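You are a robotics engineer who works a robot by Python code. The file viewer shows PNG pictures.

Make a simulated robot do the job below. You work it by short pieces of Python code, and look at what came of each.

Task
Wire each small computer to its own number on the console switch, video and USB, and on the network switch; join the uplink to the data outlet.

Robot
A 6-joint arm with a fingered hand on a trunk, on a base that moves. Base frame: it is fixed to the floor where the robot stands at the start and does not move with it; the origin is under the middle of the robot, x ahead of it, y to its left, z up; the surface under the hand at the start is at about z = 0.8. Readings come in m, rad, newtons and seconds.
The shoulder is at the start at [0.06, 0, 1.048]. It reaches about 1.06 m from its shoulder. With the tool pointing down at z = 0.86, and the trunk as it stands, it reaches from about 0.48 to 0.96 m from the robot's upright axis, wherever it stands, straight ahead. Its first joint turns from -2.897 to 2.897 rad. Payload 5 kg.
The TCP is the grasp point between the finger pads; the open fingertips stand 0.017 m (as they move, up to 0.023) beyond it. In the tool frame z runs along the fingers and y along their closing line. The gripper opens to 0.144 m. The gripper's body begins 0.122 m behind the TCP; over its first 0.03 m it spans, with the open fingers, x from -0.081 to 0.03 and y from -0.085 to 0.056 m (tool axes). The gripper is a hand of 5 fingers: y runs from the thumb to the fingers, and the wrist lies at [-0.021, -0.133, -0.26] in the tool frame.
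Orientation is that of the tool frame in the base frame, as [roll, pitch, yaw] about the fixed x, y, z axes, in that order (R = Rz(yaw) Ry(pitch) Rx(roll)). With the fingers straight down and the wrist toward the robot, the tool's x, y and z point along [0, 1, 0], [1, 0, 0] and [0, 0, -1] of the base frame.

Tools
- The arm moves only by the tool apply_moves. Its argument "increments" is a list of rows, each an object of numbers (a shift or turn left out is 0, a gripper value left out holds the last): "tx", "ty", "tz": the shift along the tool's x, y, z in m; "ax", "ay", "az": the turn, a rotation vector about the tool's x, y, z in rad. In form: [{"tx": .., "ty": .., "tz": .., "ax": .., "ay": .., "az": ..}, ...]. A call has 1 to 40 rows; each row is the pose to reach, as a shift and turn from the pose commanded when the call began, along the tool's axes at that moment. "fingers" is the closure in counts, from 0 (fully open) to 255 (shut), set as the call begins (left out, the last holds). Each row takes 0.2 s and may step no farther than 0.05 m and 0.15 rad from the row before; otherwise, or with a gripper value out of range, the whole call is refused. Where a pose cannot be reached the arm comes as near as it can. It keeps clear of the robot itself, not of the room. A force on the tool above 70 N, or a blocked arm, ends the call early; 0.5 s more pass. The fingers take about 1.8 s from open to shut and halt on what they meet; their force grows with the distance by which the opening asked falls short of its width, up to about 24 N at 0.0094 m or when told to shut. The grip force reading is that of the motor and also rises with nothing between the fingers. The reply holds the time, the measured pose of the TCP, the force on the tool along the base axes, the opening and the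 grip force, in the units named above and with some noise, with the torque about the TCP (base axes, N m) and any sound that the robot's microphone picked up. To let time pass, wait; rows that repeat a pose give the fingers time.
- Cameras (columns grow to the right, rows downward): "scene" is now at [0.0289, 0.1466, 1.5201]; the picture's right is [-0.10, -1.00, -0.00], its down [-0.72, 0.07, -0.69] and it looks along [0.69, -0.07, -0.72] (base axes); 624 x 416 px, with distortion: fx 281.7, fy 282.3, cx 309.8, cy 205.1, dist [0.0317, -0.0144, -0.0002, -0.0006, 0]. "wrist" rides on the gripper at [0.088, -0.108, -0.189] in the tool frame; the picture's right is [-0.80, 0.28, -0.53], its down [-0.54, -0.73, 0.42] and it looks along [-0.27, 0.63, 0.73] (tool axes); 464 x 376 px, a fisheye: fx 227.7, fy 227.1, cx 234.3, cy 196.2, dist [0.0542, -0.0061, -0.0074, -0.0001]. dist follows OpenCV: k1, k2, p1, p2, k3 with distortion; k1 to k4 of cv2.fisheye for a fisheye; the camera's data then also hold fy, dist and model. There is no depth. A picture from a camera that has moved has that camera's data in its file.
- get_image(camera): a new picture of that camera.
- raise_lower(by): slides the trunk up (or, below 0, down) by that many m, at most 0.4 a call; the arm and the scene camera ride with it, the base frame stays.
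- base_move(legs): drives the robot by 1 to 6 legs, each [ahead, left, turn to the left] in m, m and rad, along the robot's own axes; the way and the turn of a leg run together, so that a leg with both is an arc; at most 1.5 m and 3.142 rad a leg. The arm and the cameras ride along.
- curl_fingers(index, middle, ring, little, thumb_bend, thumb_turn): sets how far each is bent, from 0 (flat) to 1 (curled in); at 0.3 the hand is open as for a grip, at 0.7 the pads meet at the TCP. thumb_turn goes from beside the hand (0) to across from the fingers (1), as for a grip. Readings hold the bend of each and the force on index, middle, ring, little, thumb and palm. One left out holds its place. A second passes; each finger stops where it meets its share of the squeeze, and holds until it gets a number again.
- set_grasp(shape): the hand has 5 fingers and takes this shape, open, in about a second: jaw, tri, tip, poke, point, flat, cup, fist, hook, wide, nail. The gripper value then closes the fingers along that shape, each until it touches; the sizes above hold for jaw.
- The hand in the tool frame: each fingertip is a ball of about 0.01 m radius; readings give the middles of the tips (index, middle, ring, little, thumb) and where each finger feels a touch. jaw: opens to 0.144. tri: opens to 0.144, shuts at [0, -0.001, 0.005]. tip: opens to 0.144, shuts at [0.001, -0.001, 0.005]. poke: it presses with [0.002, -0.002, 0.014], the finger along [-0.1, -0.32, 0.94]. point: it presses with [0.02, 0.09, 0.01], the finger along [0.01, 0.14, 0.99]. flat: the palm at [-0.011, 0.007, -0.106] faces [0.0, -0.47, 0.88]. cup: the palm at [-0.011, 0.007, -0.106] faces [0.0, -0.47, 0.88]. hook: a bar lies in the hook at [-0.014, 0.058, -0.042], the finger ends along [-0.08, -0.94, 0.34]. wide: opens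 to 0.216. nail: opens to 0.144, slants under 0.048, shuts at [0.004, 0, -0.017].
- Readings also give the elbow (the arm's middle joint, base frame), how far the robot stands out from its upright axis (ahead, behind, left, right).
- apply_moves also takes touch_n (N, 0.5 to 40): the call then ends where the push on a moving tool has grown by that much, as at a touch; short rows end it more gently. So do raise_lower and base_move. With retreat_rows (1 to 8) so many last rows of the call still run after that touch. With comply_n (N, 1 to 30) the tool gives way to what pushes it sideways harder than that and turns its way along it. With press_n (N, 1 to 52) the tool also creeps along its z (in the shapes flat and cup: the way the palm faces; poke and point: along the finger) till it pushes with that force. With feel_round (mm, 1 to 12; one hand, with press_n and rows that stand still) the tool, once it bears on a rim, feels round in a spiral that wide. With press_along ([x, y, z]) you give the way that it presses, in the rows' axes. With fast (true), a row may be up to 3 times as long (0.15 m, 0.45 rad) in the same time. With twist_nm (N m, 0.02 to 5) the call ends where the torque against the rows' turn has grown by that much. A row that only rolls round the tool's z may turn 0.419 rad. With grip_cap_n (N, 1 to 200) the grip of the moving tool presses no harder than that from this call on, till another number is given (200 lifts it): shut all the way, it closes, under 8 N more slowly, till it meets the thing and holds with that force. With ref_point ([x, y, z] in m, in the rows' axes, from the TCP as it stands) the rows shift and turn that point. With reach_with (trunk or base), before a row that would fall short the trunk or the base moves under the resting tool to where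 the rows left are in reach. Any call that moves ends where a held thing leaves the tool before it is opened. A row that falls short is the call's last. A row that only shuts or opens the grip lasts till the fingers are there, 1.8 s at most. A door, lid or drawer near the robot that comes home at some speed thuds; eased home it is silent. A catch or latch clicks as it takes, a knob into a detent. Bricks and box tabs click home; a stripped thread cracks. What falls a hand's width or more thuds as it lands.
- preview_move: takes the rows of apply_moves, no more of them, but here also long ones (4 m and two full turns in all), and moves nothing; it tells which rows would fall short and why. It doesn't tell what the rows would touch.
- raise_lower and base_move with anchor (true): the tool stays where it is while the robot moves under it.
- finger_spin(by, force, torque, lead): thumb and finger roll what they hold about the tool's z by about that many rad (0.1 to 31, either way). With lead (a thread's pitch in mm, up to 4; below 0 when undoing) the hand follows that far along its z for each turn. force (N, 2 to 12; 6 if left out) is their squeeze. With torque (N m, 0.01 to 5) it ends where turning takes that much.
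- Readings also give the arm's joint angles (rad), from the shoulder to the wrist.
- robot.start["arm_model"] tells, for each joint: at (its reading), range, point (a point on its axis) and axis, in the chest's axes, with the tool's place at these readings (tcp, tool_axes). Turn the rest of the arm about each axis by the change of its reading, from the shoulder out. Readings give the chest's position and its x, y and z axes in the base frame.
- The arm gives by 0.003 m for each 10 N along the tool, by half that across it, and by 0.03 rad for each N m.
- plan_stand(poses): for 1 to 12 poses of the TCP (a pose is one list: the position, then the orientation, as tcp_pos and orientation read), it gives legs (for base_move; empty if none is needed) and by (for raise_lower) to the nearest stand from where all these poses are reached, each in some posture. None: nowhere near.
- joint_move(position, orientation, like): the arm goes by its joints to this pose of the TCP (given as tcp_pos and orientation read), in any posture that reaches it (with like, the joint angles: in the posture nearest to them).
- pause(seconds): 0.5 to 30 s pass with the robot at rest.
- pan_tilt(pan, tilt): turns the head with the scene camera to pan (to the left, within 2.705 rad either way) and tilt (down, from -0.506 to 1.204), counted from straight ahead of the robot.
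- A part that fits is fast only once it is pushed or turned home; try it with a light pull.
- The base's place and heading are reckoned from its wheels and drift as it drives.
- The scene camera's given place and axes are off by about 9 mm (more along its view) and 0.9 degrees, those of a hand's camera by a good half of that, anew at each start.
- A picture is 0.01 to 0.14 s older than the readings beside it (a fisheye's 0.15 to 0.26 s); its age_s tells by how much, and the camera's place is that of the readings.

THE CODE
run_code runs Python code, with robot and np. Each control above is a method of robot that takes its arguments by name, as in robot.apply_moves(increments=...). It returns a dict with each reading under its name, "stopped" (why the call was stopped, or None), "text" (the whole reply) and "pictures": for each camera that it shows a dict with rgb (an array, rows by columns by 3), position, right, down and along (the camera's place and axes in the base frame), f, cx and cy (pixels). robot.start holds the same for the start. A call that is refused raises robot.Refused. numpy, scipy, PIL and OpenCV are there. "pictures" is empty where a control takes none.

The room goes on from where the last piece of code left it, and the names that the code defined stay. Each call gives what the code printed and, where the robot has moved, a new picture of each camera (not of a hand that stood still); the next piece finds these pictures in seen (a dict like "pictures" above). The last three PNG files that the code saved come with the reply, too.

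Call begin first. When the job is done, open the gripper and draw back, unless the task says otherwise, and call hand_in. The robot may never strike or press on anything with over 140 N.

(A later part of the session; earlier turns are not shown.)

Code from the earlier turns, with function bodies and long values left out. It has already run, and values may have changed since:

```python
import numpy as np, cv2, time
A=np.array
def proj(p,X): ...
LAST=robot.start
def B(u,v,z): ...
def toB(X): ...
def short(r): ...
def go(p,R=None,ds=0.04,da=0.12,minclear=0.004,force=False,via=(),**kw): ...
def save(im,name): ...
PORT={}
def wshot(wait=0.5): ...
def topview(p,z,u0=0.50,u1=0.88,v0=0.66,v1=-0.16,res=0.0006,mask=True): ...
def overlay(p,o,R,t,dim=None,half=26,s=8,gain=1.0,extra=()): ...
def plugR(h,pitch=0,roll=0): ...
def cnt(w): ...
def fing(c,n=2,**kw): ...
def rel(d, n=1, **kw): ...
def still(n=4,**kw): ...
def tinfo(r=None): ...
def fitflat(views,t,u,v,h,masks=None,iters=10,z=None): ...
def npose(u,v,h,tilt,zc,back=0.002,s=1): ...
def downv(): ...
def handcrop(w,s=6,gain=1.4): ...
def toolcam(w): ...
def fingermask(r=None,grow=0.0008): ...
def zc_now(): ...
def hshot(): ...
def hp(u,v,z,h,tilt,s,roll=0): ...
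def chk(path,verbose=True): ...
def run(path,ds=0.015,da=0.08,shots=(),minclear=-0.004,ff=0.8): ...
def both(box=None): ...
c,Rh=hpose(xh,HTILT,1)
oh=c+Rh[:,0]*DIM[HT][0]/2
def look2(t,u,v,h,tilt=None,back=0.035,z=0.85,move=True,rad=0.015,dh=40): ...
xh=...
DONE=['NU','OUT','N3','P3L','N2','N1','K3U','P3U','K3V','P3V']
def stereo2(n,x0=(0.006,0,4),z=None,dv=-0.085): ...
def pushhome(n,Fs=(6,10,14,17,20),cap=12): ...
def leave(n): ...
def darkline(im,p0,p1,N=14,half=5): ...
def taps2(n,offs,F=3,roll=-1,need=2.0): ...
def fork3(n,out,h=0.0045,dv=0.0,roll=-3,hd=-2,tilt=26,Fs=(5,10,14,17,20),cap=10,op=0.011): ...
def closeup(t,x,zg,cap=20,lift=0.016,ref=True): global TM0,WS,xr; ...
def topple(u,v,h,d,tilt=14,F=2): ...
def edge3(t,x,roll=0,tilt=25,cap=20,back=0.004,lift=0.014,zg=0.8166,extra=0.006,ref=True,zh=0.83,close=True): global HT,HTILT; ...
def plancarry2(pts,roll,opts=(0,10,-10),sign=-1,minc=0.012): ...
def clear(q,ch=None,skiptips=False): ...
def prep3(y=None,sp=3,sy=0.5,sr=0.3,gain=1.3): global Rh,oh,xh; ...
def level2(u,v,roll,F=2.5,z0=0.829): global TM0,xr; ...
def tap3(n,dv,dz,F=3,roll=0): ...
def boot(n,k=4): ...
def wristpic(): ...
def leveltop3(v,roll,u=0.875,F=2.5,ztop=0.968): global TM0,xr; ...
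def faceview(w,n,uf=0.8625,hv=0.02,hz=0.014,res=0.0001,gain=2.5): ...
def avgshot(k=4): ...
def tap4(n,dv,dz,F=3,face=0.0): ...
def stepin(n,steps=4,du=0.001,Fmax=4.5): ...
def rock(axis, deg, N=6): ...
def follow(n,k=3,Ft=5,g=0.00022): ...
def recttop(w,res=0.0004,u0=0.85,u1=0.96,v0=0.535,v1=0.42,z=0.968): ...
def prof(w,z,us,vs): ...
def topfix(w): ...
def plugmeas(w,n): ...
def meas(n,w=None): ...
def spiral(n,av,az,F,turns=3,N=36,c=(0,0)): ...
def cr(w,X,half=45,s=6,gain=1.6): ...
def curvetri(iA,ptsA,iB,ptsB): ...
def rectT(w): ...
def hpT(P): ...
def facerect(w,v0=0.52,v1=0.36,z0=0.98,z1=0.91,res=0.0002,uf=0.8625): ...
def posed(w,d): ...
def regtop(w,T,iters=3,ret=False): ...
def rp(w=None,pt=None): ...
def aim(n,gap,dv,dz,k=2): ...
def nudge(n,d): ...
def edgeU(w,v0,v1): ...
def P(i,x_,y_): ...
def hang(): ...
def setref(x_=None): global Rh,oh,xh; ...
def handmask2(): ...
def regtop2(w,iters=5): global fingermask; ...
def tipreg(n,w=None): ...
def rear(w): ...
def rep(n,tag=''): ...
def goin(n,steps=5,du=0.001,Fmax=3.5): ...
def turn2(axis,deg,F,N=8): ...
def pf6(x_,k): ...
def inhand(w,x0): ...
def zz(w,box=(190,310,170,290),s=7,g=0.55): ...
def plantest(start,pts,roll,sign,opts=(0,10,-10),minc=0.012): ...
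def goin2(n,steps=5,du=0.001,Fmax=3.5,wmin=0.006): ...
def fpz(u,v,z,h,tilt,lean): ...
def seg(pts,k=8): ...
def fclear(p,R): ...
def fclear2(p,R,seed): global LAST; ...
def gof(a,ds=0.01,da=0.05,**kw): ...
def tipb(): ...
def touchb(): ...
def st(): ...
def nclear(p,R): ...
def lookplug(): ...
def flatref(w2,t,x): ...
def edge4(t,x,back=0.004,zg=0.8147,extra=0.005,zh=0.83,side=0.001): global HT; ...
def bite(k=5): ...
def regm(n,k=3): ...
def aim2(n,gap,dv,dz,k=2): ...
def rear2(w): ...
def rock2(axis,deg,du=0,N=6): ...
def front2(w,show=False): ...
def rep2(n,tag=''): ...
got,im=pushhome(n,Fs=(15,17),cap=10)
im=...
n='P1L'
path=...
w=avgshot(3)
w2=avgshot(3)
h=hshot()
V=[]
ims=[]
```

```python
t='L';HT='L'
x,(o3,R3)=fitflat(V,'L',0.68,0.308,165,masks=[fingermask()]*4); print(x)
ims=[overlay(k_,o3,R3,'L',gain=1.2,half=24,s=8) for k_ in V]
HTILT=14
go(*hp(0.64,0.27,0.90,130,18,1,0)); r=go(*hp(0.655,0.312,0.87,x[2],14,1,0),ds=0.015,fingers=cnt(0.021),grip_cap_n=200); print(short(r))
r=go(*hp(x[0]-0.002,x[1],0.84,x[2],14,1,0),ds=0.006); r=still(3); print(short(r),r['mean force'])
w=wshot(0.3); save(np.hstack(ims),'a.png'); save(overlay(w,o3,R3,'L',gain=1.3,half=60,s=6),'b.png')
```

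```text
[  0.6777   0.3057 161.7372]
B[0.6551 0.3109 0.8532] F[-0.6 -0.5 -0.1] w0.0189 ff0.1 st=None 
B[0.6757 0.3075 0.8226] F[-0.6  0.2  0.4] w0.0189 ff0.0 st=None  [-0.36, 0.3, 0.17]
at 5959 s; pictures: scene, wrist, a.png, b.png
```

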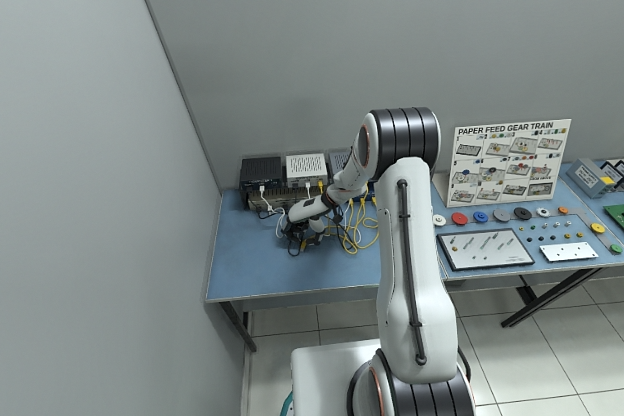

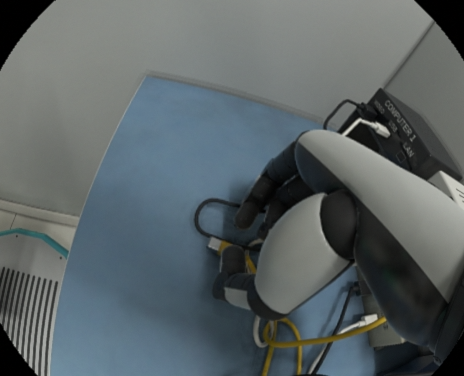

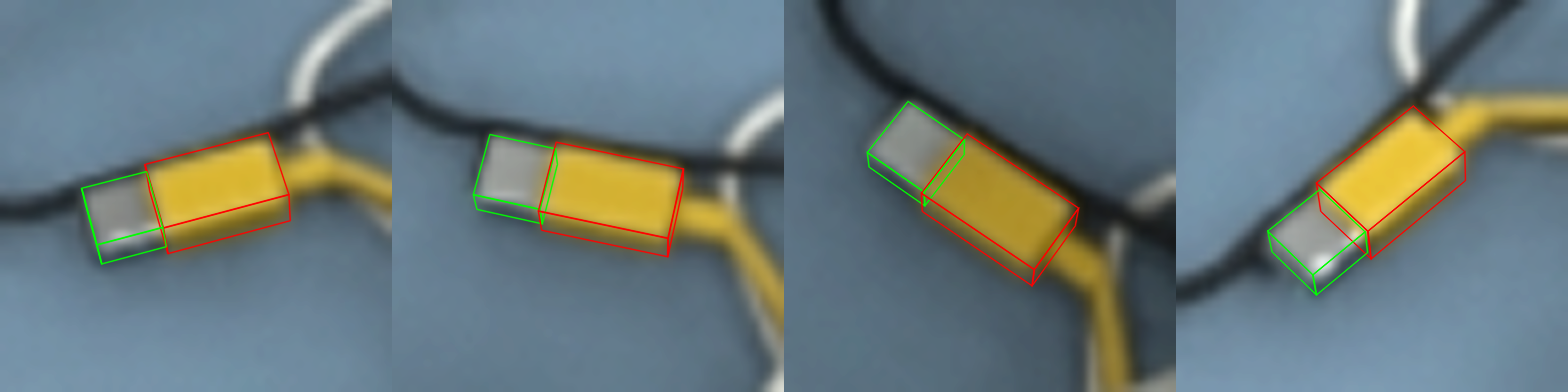

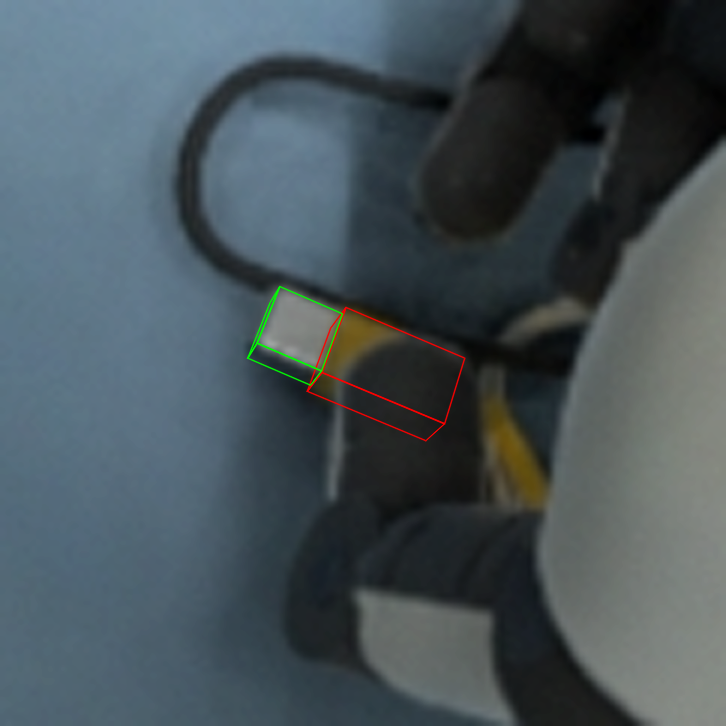

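```python
im=edge3('L',x,roll=0,tilt=14,back=0.002,extra=0.005,zg=0.817,lift=0.012); save(im,'a.png'); print(LAST['width'],LAST['finger_force'])
```

```text
down zc 0.8170 0.0198 [0.37, -0.4, 0.97] ff[0.1, 0.1, 0.0, 0.0, 0.1, 0.0] tipI[0.0045, 0.0209, -0.0161] tipT[0.0034, -0.0209, -0.0178] touchINone touchTNone
zc 0.8170 ff[0.1, 0.1, 0.0, 0.0, 0.1, 0.0] tipI[0.0045, 0.0209, -0.0161] tipT[0.0034, -0.0209, -0.0178] touchINone touchTNone
shut zc 0.8178 B[0.6795 0.3072 0.8005] F[-0.8 -0.2  3.4] w0.0029 ff19.7 st=None  ff[18.1, 0.0, 0.0, 0.0, 18.7, 0.1] tipI[0.0061, 0.0101, -0.014] tipT[0.0033, -0.0177, -0.0171] touchI[0.0001, 0.0032, -0.0068] touchT[-0.0014, -0.0107, -0.0078]
up B[0.6792 0.3062 0.8106] F[ 0.   0.7 -0.4] w0.0022 ff20.5 st=None  ff[20.1, 0.1, 0.0, 0.0, 20.2, 0.1] tipI[0.0045, 0.0102, -0.0139] tipT[0.0024, -0.0179, -0.0162] touchI[-0.0005, 0.0034, -0.0065] touchT[-0.0018, -0.0113, -0.0066]
flatref [ 0.0007 -0.0032 -0.0063 -0.2157 -0.0635  0.0483] [  0.6788   0.3041 161.3194]
0.0022 20.1
at 5971 s; pictures: scene, wrist, a.png
```

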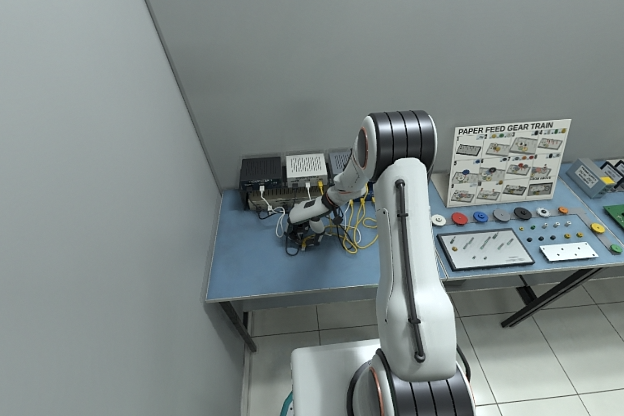

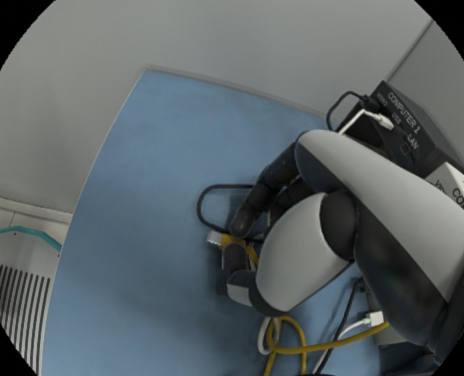

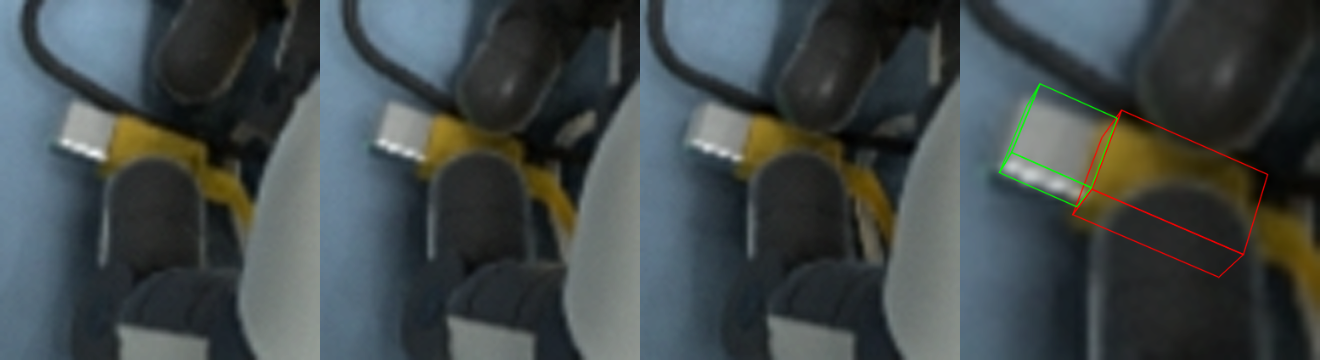

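```python
ims=[]
for a in [(0.655,0.30,0.84,160),(0.62,0.305,0.842,155),(0.595,0.335,0.842,148),(0.58,0.375,0.838,140),(0.57,0.405,0.832,135)]:
    go(*hp(*a,14,1,0),ds=0.006,da=0.04); r=still(4); print(a,short(r),np.round(toB(A(r['mean force'])),2))
    if a[0] in (0.62,0.57): ims.append(both())
    if np.linalg.norm(r['mean force'])>1.5 or r['finger forces'][0]<2: ims.append(both());break
save(np.vstack(ims),'a.png')
```

```text
(0.655, 0.3, 0.84, 160) B[0.6541 0.3006 0.823 ] F[ 0.6 -0.   0.6] w0.0022 ff20.1 st=None  [ 0.11 -0.21 -0.13]
(0.62, 0.305, 0.842, 155) B[0.6189 0.3037 0.8242] F[0.6 0.8 0.2] w0.0022 ff19.7 st=None  [ 0.01 -0.25 -0.18]
(0.595, 0.335, 0.842, 148) B[0.5953 0.336  0.8257] F[-0.2  0.3 -0.5] w0.0022 ff20.0 st=None  [ 0.46 -0.28 -0.13]
(0.58, 0.375, 0.838, 140) B[0.5787 0.3746 0.8215] F[ 0.6  0.2 -0.3] w0.0022 ff19.6 st=None  [ 0.28 -0.09 -0.06]
(0.57, 0.405, 0.832, 135) B[0.5685 0.4066 0.8131] F[-0.5 -1.   0. ] w0.0022 ff19.7 st=None  [ 0.48 -0.53 -0.23]
at 5985 s; pictures: scene, wrist, a.png
```

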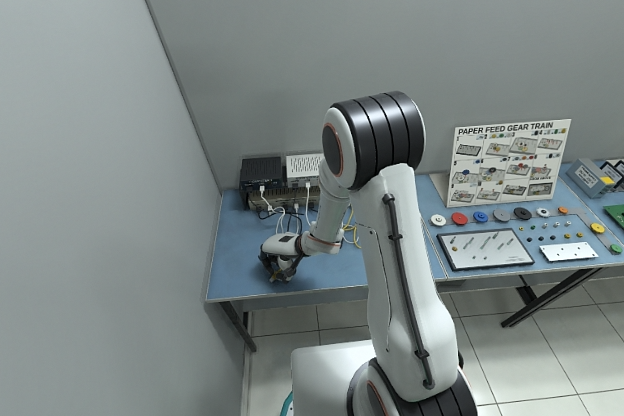

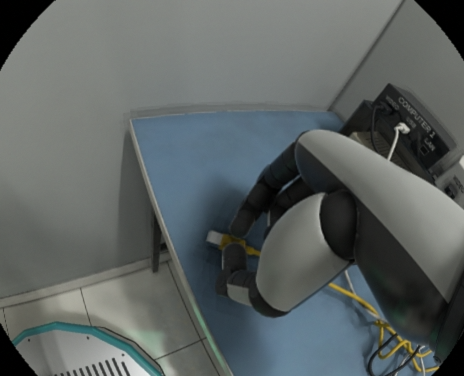

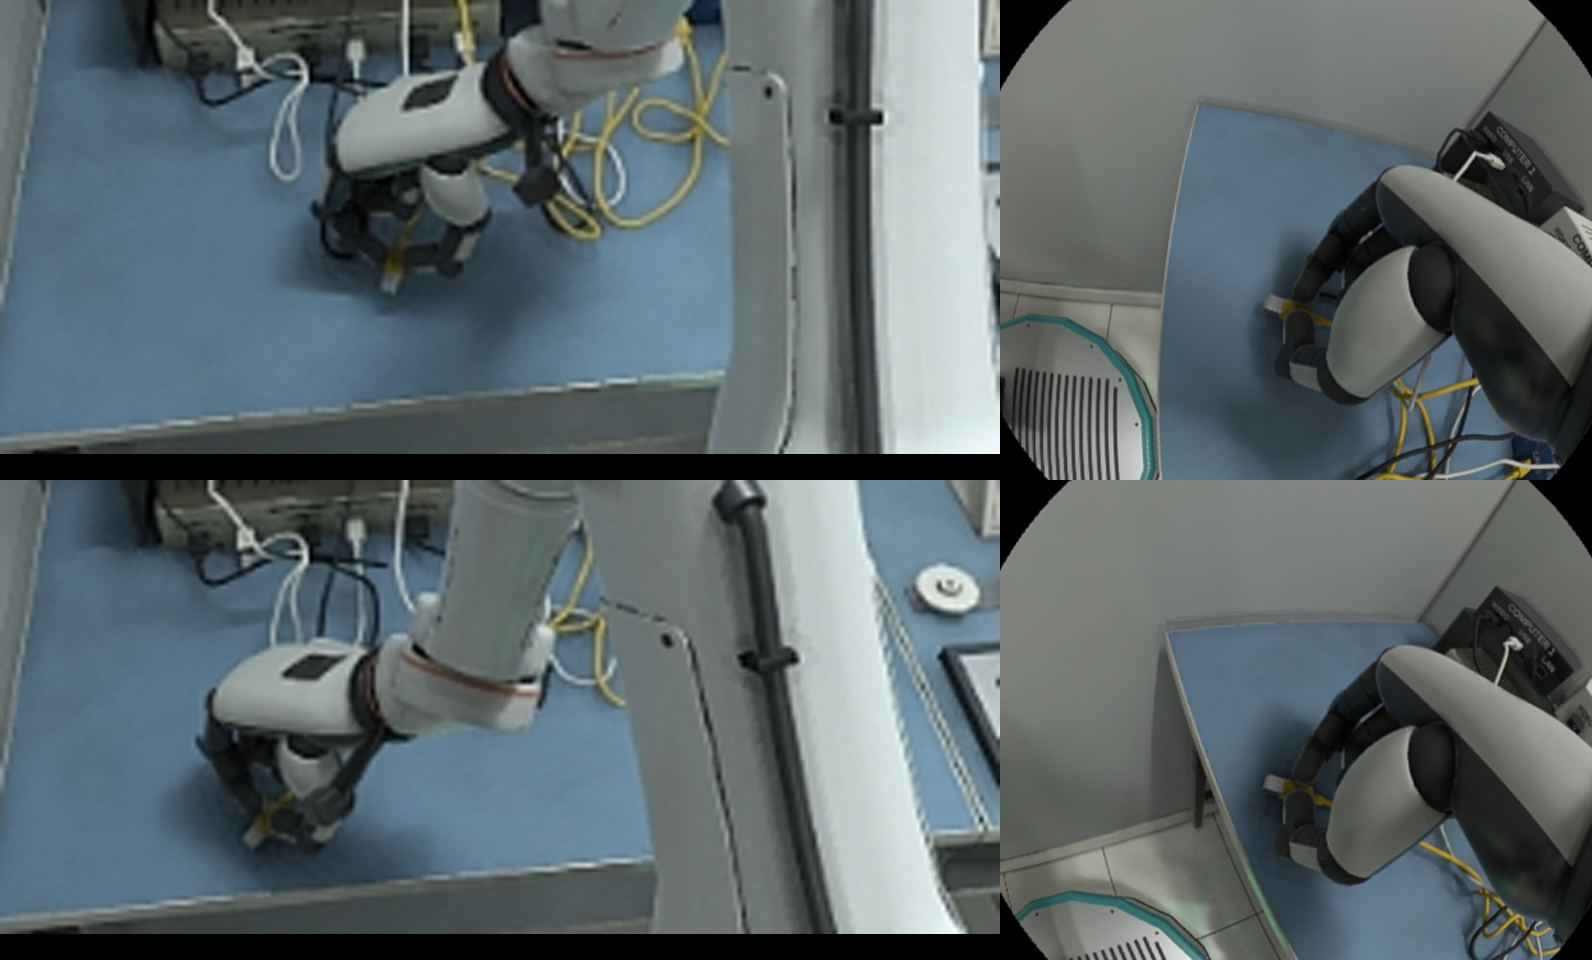

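```python
go(*hp(0.578,0.397,0.828,135,14,1,0),ds=0.005)
r=rel([0,0,0.817-zc_now()],n=6,touch_n=2); r=still(5,press_n=2,press_along=downv()); print(short(r),zc_now())
fing(cnt(0.018),n=5,grip_cap_n=200); rel([0,0,0.03],n=5); rel([0,0,0.06],n=3)
V=[]
go(*hp(0.60,0.22,0.93,110,20,1,0)); go(*hp(0.63,0.09,0.91,100,25,1,0)); V.append(avgshot(2))
go(*hp(0.70,0.04,0.96,135,20,1,0)); V.append(avgshot(2)); h=hshot()
ims=[]
for k_ in V:
    c=proj(k_,B(0.72,0.19,0.82)[None])[0];print(c);c=np.clip(c,[75,75],[464-75,376-75]).astype(int)
    ims.append(cv2.resize((k_['rgb'][c[1]-75:c[1]+75,c[0]-75:c[0]+75]*1.3).clip(0,255).astype(np.uint8),None,fx=6,fy=6,interpolation=cv2.INTER_CUBIC))
save(np.hstack(ims),'a.png'); save(topview(h,0.803,0.53,0.88,0.50,0.0,res=0.00055),'b.png')
```

```text
B[0.5785 0.3965 0.8016] F[ 2.3 -0.3  2.1] w0.0022 ff20.5 st=None  0.8189425289132095
[198.2295 190.6444]
[188.9983 194.1078]
at 6001 s; pictures: scene, wrist, a.png, b.png
```

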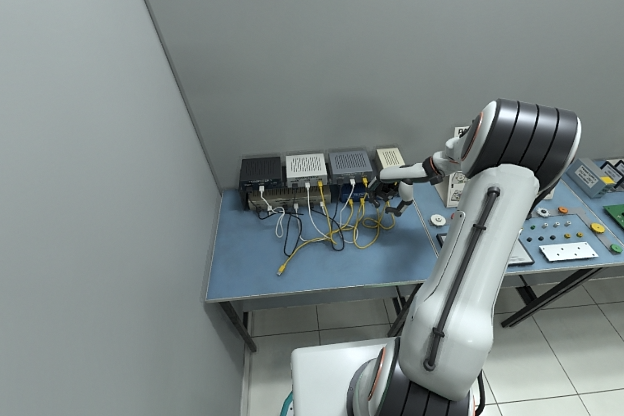

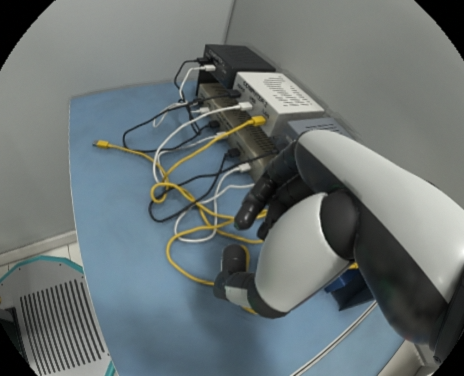

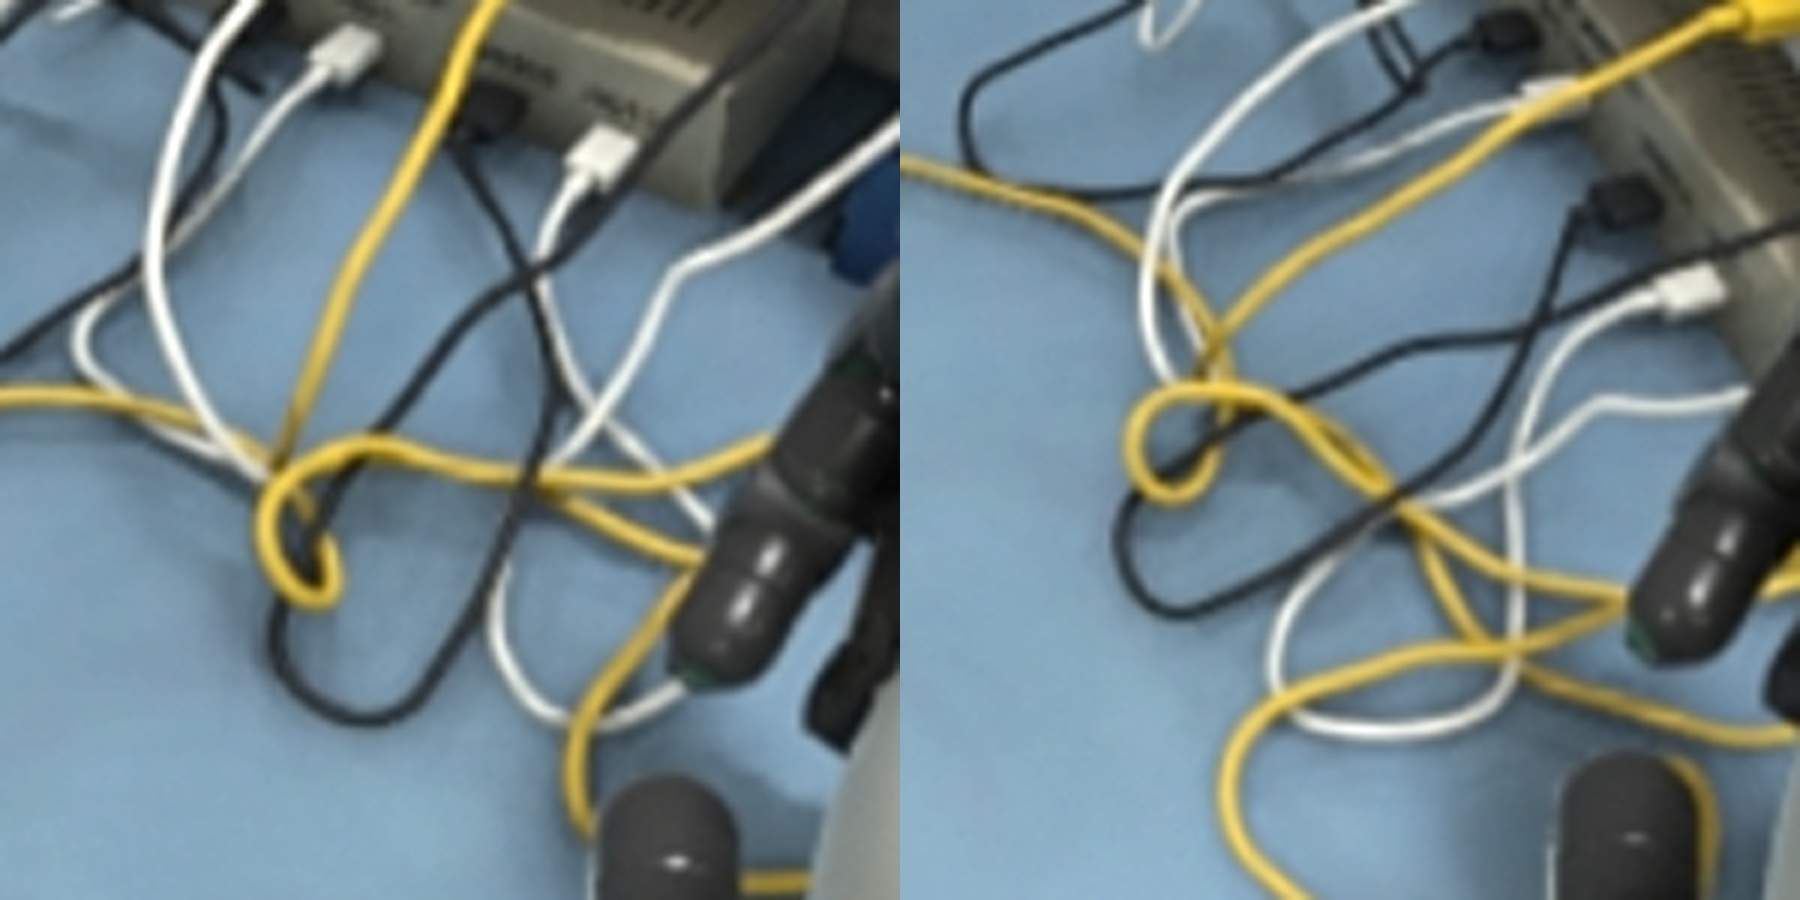

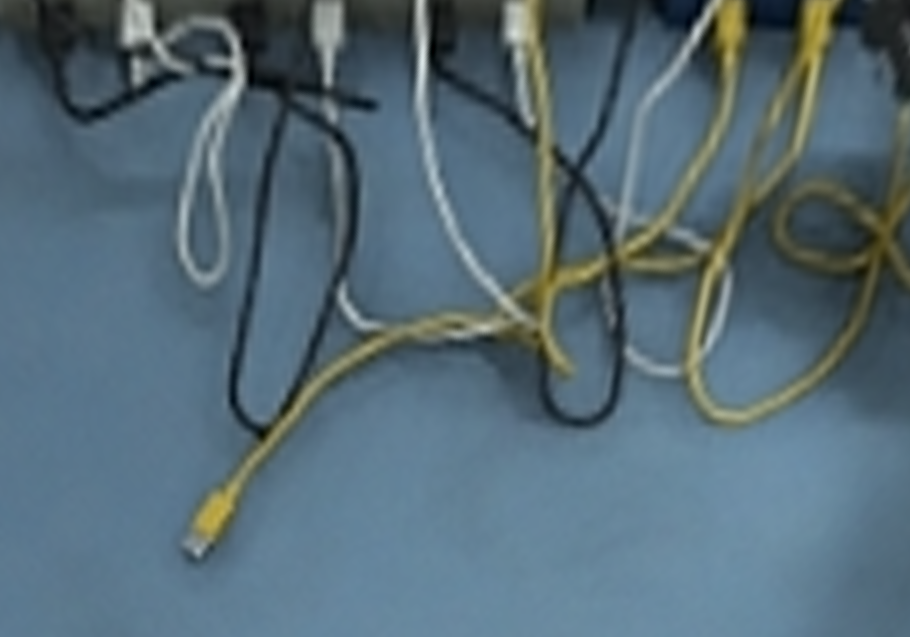

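```python
HTILT=25
go(*hp(0.63,0.22,0.95,135,25,1,0)); go(*npose(0.597,0.383,145,25,0.89,back=0.03),fingers=cnt(0.036),grip_cap_n=200)
x,im0,w=look2('L',0.597,0.383,147,move=False,rad=0.02)
go(*npose(x[0],x[1],x[2],25,0.858,back=0.03),ds=0.012)
x,im1,w=look2('L',x[0],x[1],x[2],move=False)
im=edge3('L',x,roll=4,tilt=25,back=0.005,extra=0.006,zg=0.8166,close=False)
w0=wshot(0.3); xr_,im2=flatref(w0,'L',x); save(np.hstack([cv2.resize(im1,(360,360)),handcrop(w0,4),cv2.resize(im2,(360,360))]),'a.png')
```

```text
plug [  0.592    0.3827 148.3571] coarse [  0.591   0.382 143.   ] 0.66
plug [  0.5923   0.3825 147.8153] coarse [  0.592   0.383 144.357] 0.65
down zc 0.8175 0.0191 [0.08, -0.29, 0.19] ff[0.0, 0.0, 0.1, 0.0, 0.0, 0.1] tipI[0.0042, 0.0203, -0.016] tipT[0.003, -0.0202, -0.0175] touchINone touchTNone
not closed
flatref [ 0.0042  0.0001 -0.0046 -0.6624  0.045  -4.0968] [  0.5922   0.383  147.3771]
at 6013 s; pictures: scene, wrist, a.png
```

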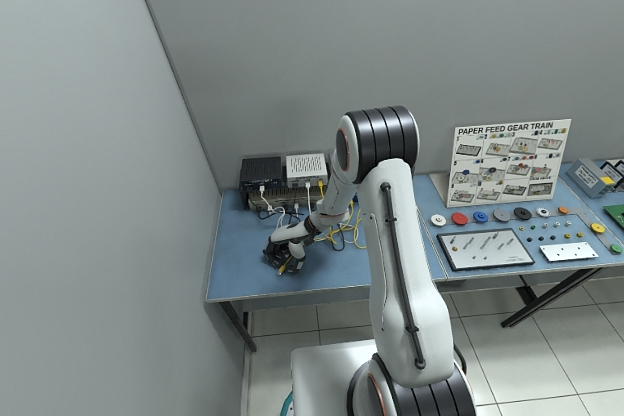

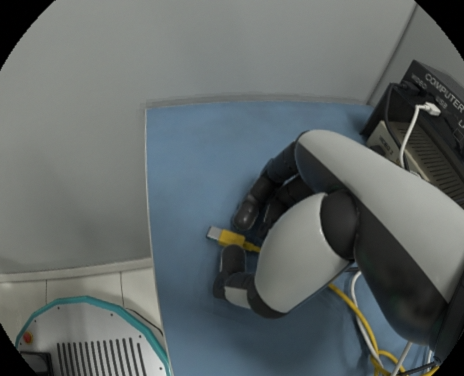

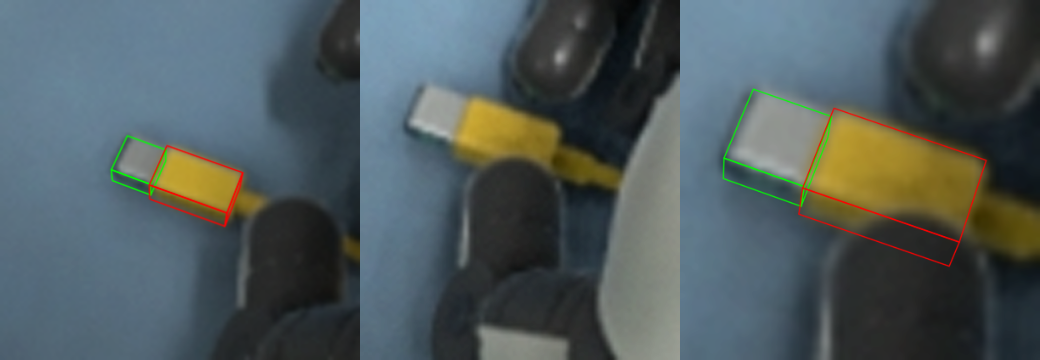

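```python
f_=toB(plugR(x[2])[:,0]); rel([f_[0]*0.001,f_[1]*0.001,-0.001],n=2); r=still(3); print(zc_now(),r['mean force'])
r=still(10,fingers=255,grip_cap_n=20); print('shut',zc_now(),short(r),r['mean force'],tinfo()); WREF=wshot(0.3); xr,im1=flatref(WREF,'L',x)
r=rel([0,0,0.006],n=4); r=still(3); print('up',short(r),tinfo()); print(bite(),LAST['width'],LAST['finger_force'])
WUP=wshot(0.3); save(np.hstack([handcrop(WREF,4),handcrop(WUP,4),cv2.resize(im1,(360,360))]),'a.png')
```

```text
0.8139441383704501 [0.46, 0.01, 0.12]
shut 0.8152468791161934 B[0.5941 0.3815 0.7984] F[-0.3 -1.9  3.7] w0.0059 ff20.2 st=None  [-0.3, 0.04, 2.33] ff[17.0, 0.0, 0.1, 0.0, 19.3, 0.1] tipI[0.0059, 0.0131, -0.0143] tipT[0.0031, -0.0154, -0.0175] touchI[0.0009, 0.0062, -0.0074] touchT[-0.0019, -0.0075, -0.0089]
flatref [ 0.0039 -0.     -0.0063 -0.0487  0.0432 -4.1494] [  0.593    0.3824 147.9597]
up B[0.5944 0.3817 0.804 ] F[ 0.6 -0.4  0.3] w0.0055 ff19.7 st=None  ff[17.1, 0.0, 0.0, 0.0, 17.5, 0.1] tipI[0.0059, 0.0131, -0.0143] tipT[0.0031, -0.0154, -0.0175] touchI[-0.0002, 0.0055, -0.0072] touchT[-0.0011, -0.0082, -0.0095]
[[-3.8 -6.  -1.3]
 [-5.8  8.   0.7]] 0.0055 19.8
at 6022 s; pictures: scene, wrist, a.png
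```

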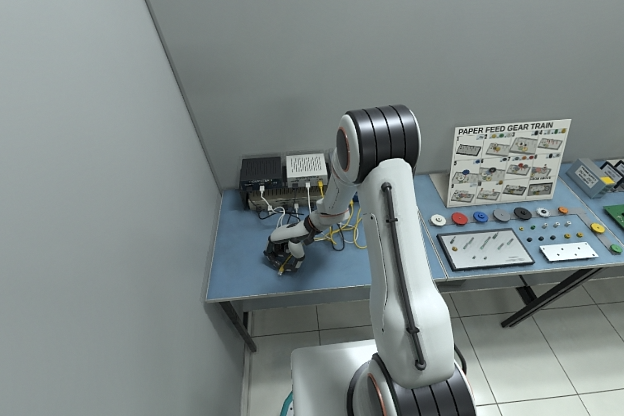

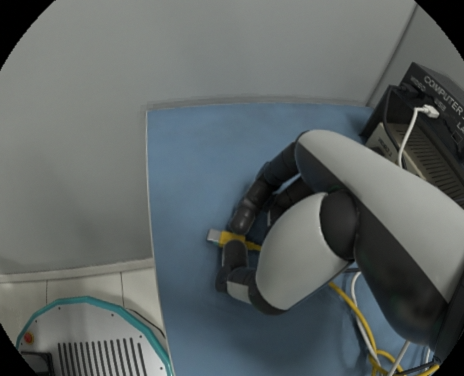

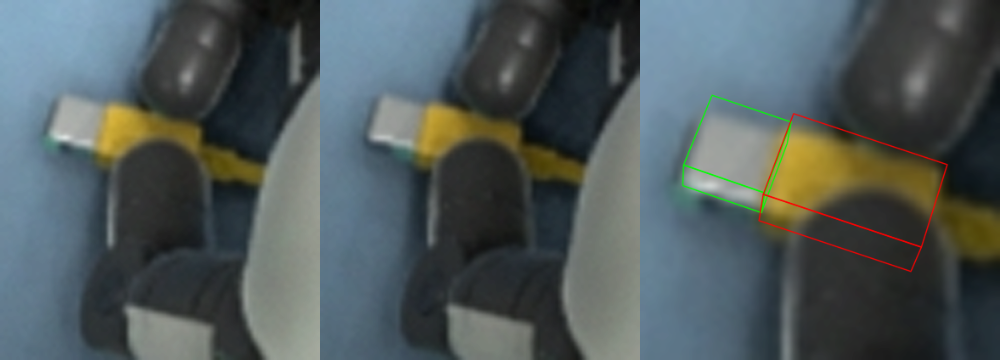

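```python
ims=[]
for dx,dh in ((0.001,4),(0.0015,7),(0.001,2)):
    l_=toB(plugR(148)[:,1]); xr_,im=flatref(WREF,'L',(0.593+l_[0]*dx,0.3824+l_[1]*dx,148+dh)); ims.append(im)
setref([0.0039,-0.0011,-0.0063,4.5,0,-4.1]); ims.append(overlay(toolcam(WREF),oh,Rh,HT,gain=1.3))
save(np.hstack(ims),'a.png')
```

```text
flatref [ 0.0038 -0.0014 -0.0062  5.522  -0.3605 -4.134 ] [  0.5924   0.3812 153.545 ]
flatref [ 0.0038 -0.0014 -0.0062  5.5306 -0.3611 -4.1339] [  0.5924   0.3812 153.5537]
flatref [ 0.0038 -0.0014 -0.0062  5.512  -0.3598 -4.134 ] [  0.5924   0.3812 153.5349]
at 6022 s; pictures: a.png
```

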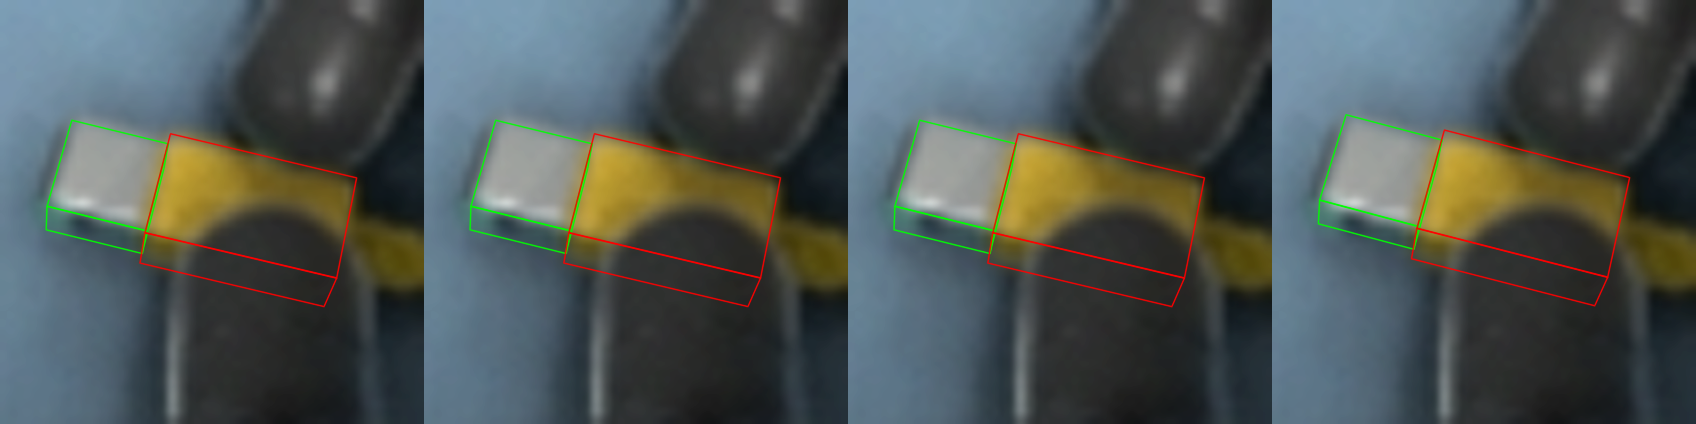

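```python
setref([0.0038,-0.0014,-0.0062,5.5,0,-4.1]); xr=xh.copy()
AA=[(0.597,0.378,0.855,132,28),(0.625,0.38,0.89,108,35),(0.67,0.385,0.92,85,42),(0.72,0.395,0.945,65,48),(0.76,0.41,0.965,52,50),(0.78,0.425,0.978,48,50),(0.80,0.44,0.99,46,50)]
path=[hp(*a,1,4) for a in AA]; ims=[]
if chk(path):
    for a,(p,R) in zip(AA,path):
        go(p,R,ds=0.007,da=0.05); r=still(4); print(a,short(r),np.round(toB(A(r['mean force'])),2))
        if a[0] in (0.72,0.80): ims.append(both())
        if np.linalg.norm(r['mean force'])>1.6 or r['finger forces'][0]<2 or r['width']<0.0035: ims.append(both());break
    save(np.vstack(ims),'a.png'); w=wshot(0.3); save(np.hstack([overlay(toolcam(k_),oh,Rh,HT,gain=1.2,half=28,s=8) for k_ in (WREF,w)]),'b.png')
```

```text
True [-0.48  0.5   0.    2.11  0.93 -0.63  0.9 ] (0.05290639950375246, 'rack', 0) 0.21 every row is in reach

(0.597, 0.378, 0.855, 132, 28) B[0.5934 0.3809 0.8386] F[ 0.6 -0.4  0.6] w0.0055 ff19.8 st=None  [ 0.08 -0.21 -0.08]
(0.625, 0.38, 0.89, 108, 35) B[0.62   0.3868 0.8746] F[-0.4  0.1  0.4] w0.0055 ff20.0 st=None  [-0.14 -0.15  0.03]
(0.67, 0.385, 0.92, 85, 42) B[0.6705 0.394  0.9038] F[-0.1  0.8 -0.2] w0.0054 ff19.9 st=None  [ 0.13 -0.19 -0.02]
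(0.72, 0.395, 0.945, 65, 48) B[0.7226 0.4036 0.9316] F[-0.1 -0.2  0.1] w0.0054 ff20.2 st=None  [-0.11 -0.45 -0.39]
(0.76, 0.41, 0.965, 52, 50) B[0.7657 0.4181 0.9512] F[ 0.3 -0.  -0.3] w0.0054 ff20.2 st=None  [ 0.19 -0.54 -0.44]
(0.78, 0.425, 0.978, 48, 50) B[0.7859 0.4336 0.965 ] F[-0.2 -0.7 -0.9] w0.0054 ff20.2 st=None  [-0.33 -0.39 -0.35]
(0.8, 0.44, 0.99, 46, 50) B[0.8071 0.4492 0.9765] F[-0.3  0.1  0.4] w0.0049 ff9.3 st=None  [-0.09 -0.45 -0.41]
at 6044 s; pictures: scene, wrist, a.png, b.png
```

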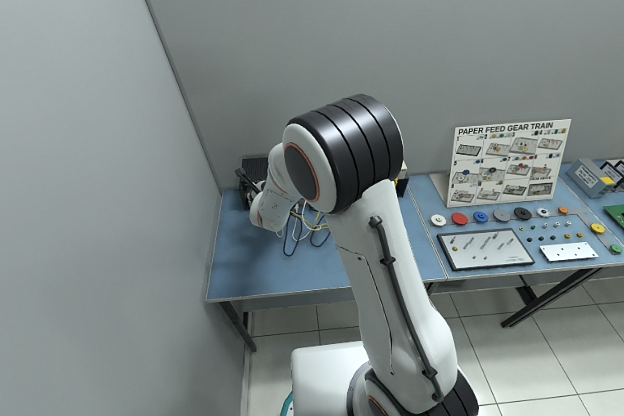

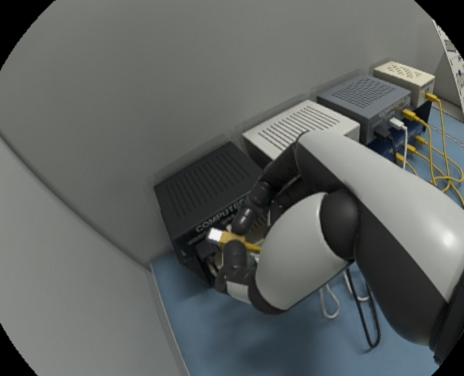

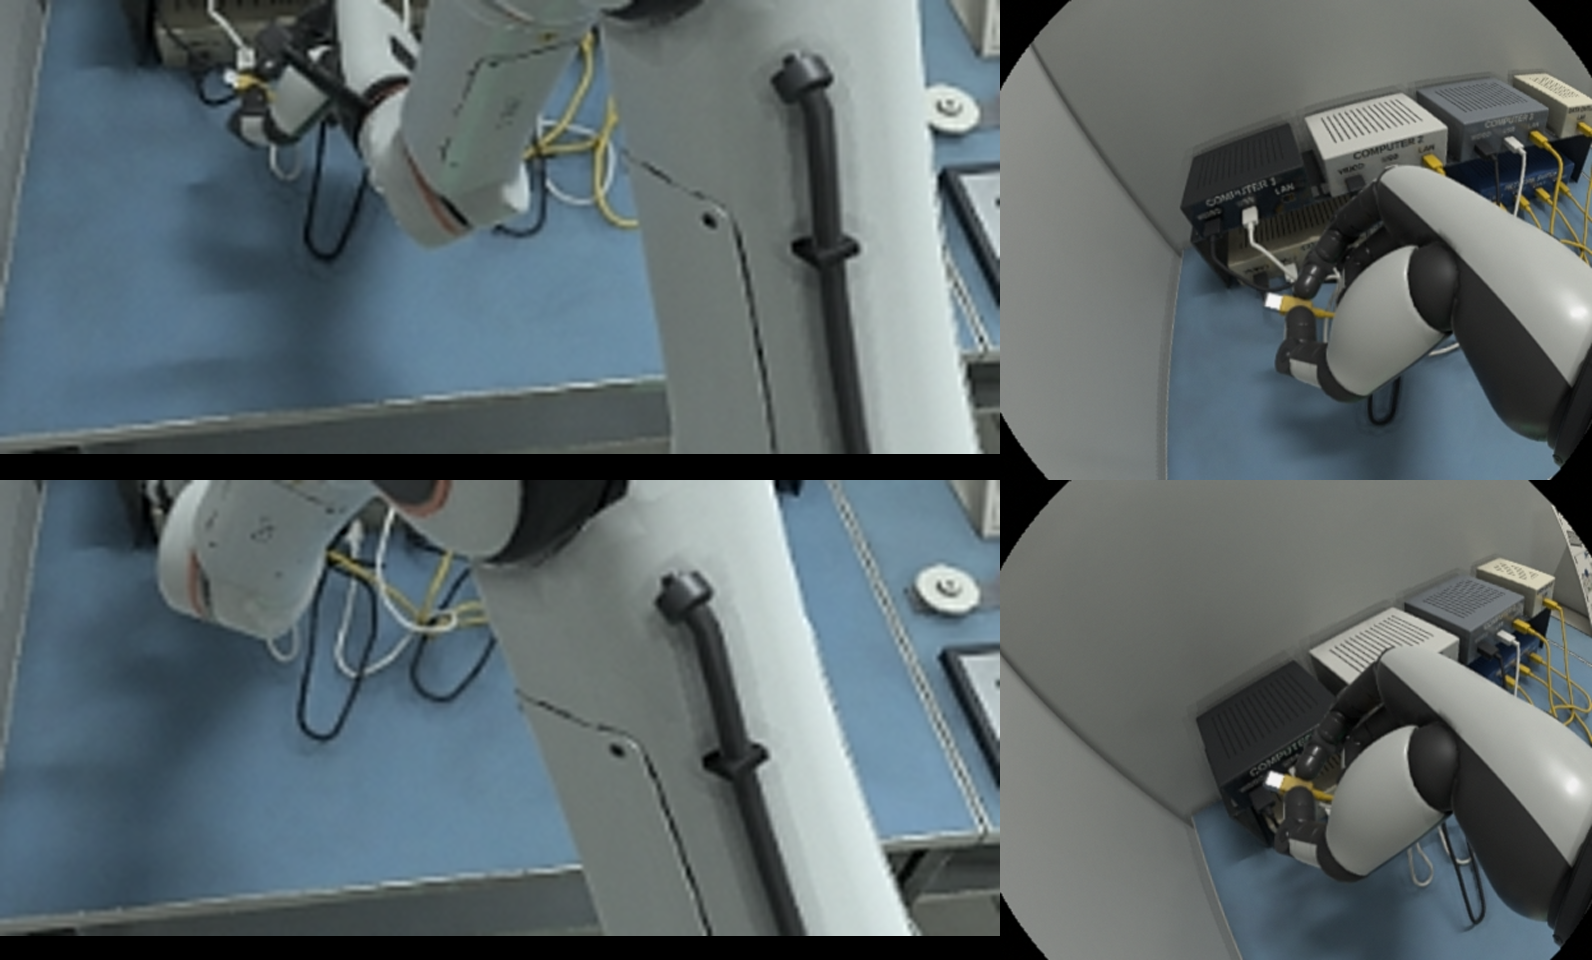

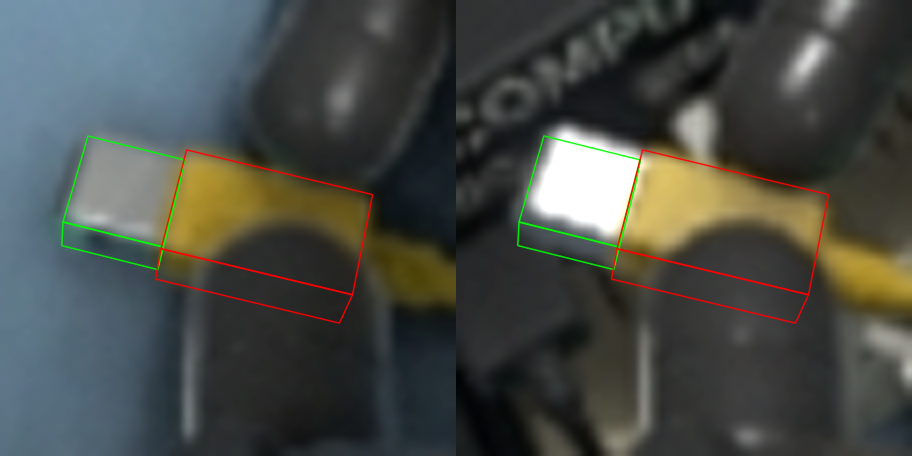

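```python
print(bite(3))
AA=[(0.765,0.415,0.965,52,46),(0.72,0.41,0.935,68,40),(0.675,0.405,0.895,90,32),(0.64,0.405,0.855,112,27),(0.625,0.405,0.828,122,25)]
path=[hp(*a,1,4) for a in AA]
if chk(path):
    for a,(p,R) in zip(AA,path):
        go(p,R,ds=0.008,da=0.05); r=still(3); print(a,short(r),np.round(toB(A(r['mean force'])),2))
        if np.linalg.norm(r['mean force'])>1.6 or r['finger forces'][0]<2: break
    save(both(),'a.png')
```

```text
[[-5.4 -6.8 -1.5]
 [-5.2  7.  -0.2]]
True [-0.15  0.7   0.    2.14 -1.14 -0.66  1.34] (0.04939490961211115, 'table', 1) 0.14 every row is in reach

(0.765, 0.415, 0.965, 52, 46) B[0.7713 0.4211 0.9498] F[-0.4 -0.5 -1. ] w0.0048 ff8.8 st=None  [-0.06 -0.21 -0.4 ]
(0.72, 0.41, 0.935, 68, 40) B[0.7219 0.4204 0.9201] F[-0.3  0.   0.1] w0.0055 ff9.3 st=None  [-0.39 -0.1  -0.32]
(0.675, 0.405, 0.895, 90, 32) B[0.6738 0.4088 0.88  ] F[-0.3  0.6  0.5] w0.0048 ff12.0 st=None  [0.34 0.33 0.05]
(0.64, 0.405, 0.855, 112, 27) B[0.6358 0.4086 0.837 ] F[-0.3 -0.6 -0.5] w0.0041 ff9.4 st=None  [-0.08  0.09 -0.14]
(0.625, 0.405, 0.828, 122, 25) B[0.6229 0.4094 0.8103] F[-0.1  0.1  0.3] w0.0039 ff11.0 st=None  [ 0.15 -0.19  0.  ]
at 6058 s; pictures: scene, wrist, a.png
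```

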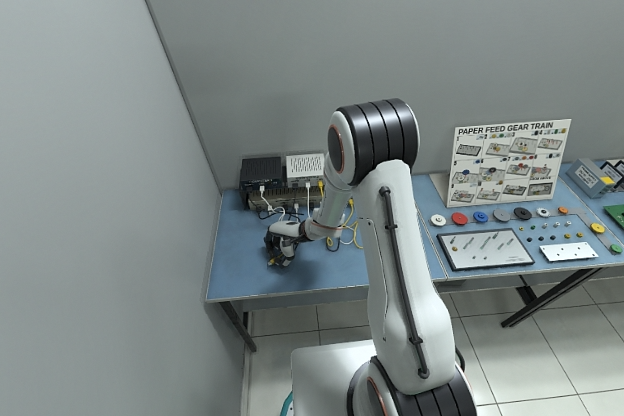

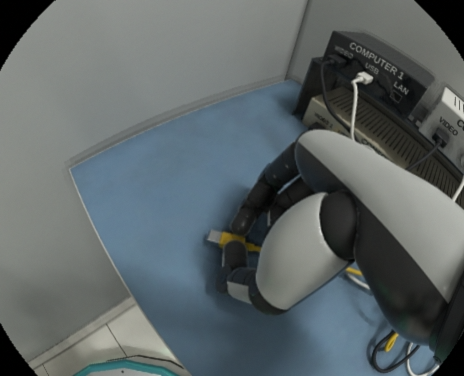

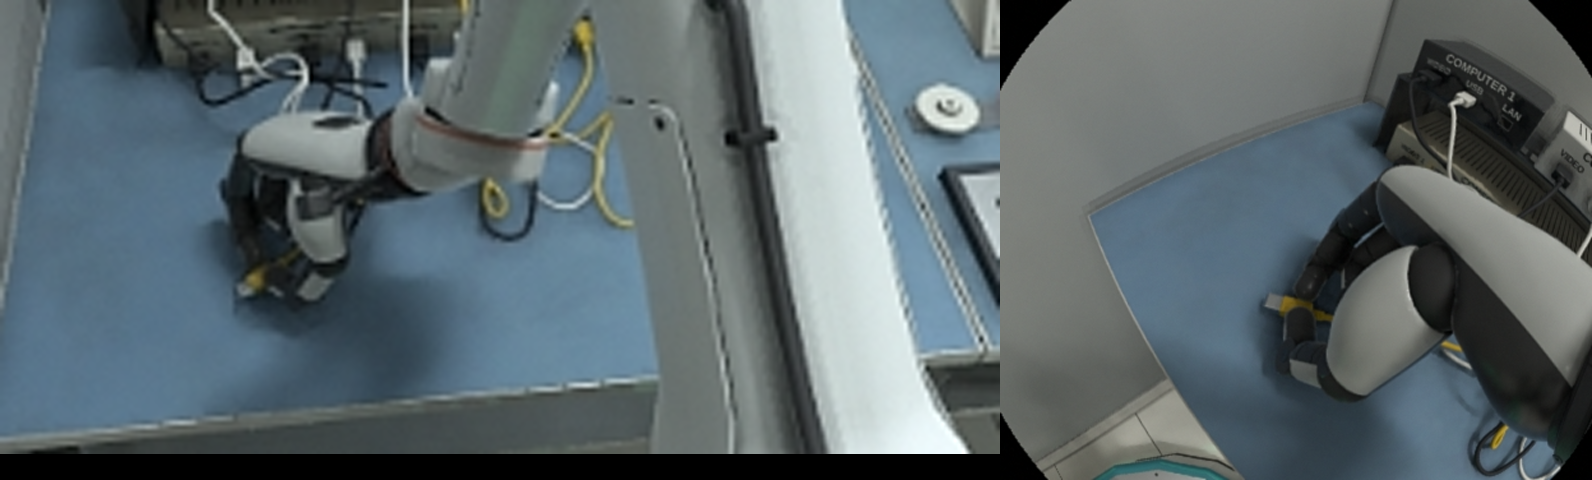

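```python
go(*hp(0.606,0.42,0.826,124,25,1,4),ds=0.006)
r=rel([0,0,0.8165-zc_now()],n=6,touch_n=2); r=still(5,press_n=2,press_along=downv()); print(short(r),zc_now())
fing(cnt(0.019),n=5,grip_cap_n=200); r=still(2); rel([0,0,0.02],n=4); go(*npose(0.606,0.42,128,25,0.862,back=0.025),fingers=cnt(0.036),grip_cap_n=200,ds=0.01); still(3)
x,im1,w=look2('L',0.604,0.423,130,move=False,rad=0.02); save(im1,'a.png')
```

```text
B[0.6037 0.4218 0.8017] F[ 0.5 -0.1  4. ] w0.0050 ff20.4 st=None  0.8185416868346165
plug [  0.6178   0.4104 132.4124] coarse [  0.617   0.412 138.   ] 0.53
at 6069 s; pictures: scene, wrist, a.png
```

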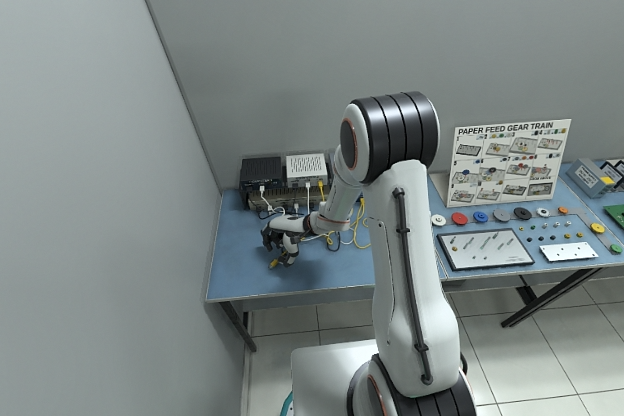

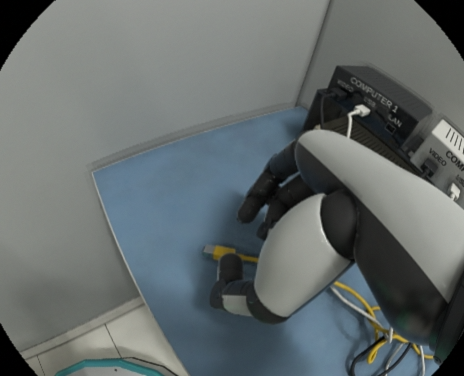

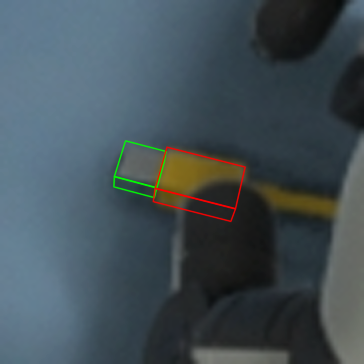

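```python
go(*npose(x[0],x[1],x[2],25,0.868,back=0.03),ds=0.01); still(2)
x,im1,w=look2('L',x[0],x[1],x[2],move=False)
im=edge3('L',x,roll=4,tilt=25,back=0.0045,extra=0.006,zg=0.8168,close=False)
w0=wshot(0.3); xr_,im2=flatref(w0,'L',x); save(np.hstack([cv2.resize(im1,(360,360)),handcrop(w0,4),cv2.resize(im2,(360,360))]),'a.png')
```

```text
plug [  0.6174   0.4103 135.5073] coarse [  0.616   0.41  136.412] 0.58
down zc 0.8181 0.0177 [-0.09, -0.47, 0.4] ff[0.0, 0.0, 0.0, 0.0, 0.0, 0.0] tipI[0.0041, 0.02, -0.0146] tipT[0.0031, -0.0207, -0.0183] touchINone touchTNone
not closed
flatref [ 0.0014 -0.0003 -0.005  -1.7657  0.2377 -3.9356] [  0.6196   0.4099 133.5561]
at 6078 s; pictures: scene, wrist, a.png
```

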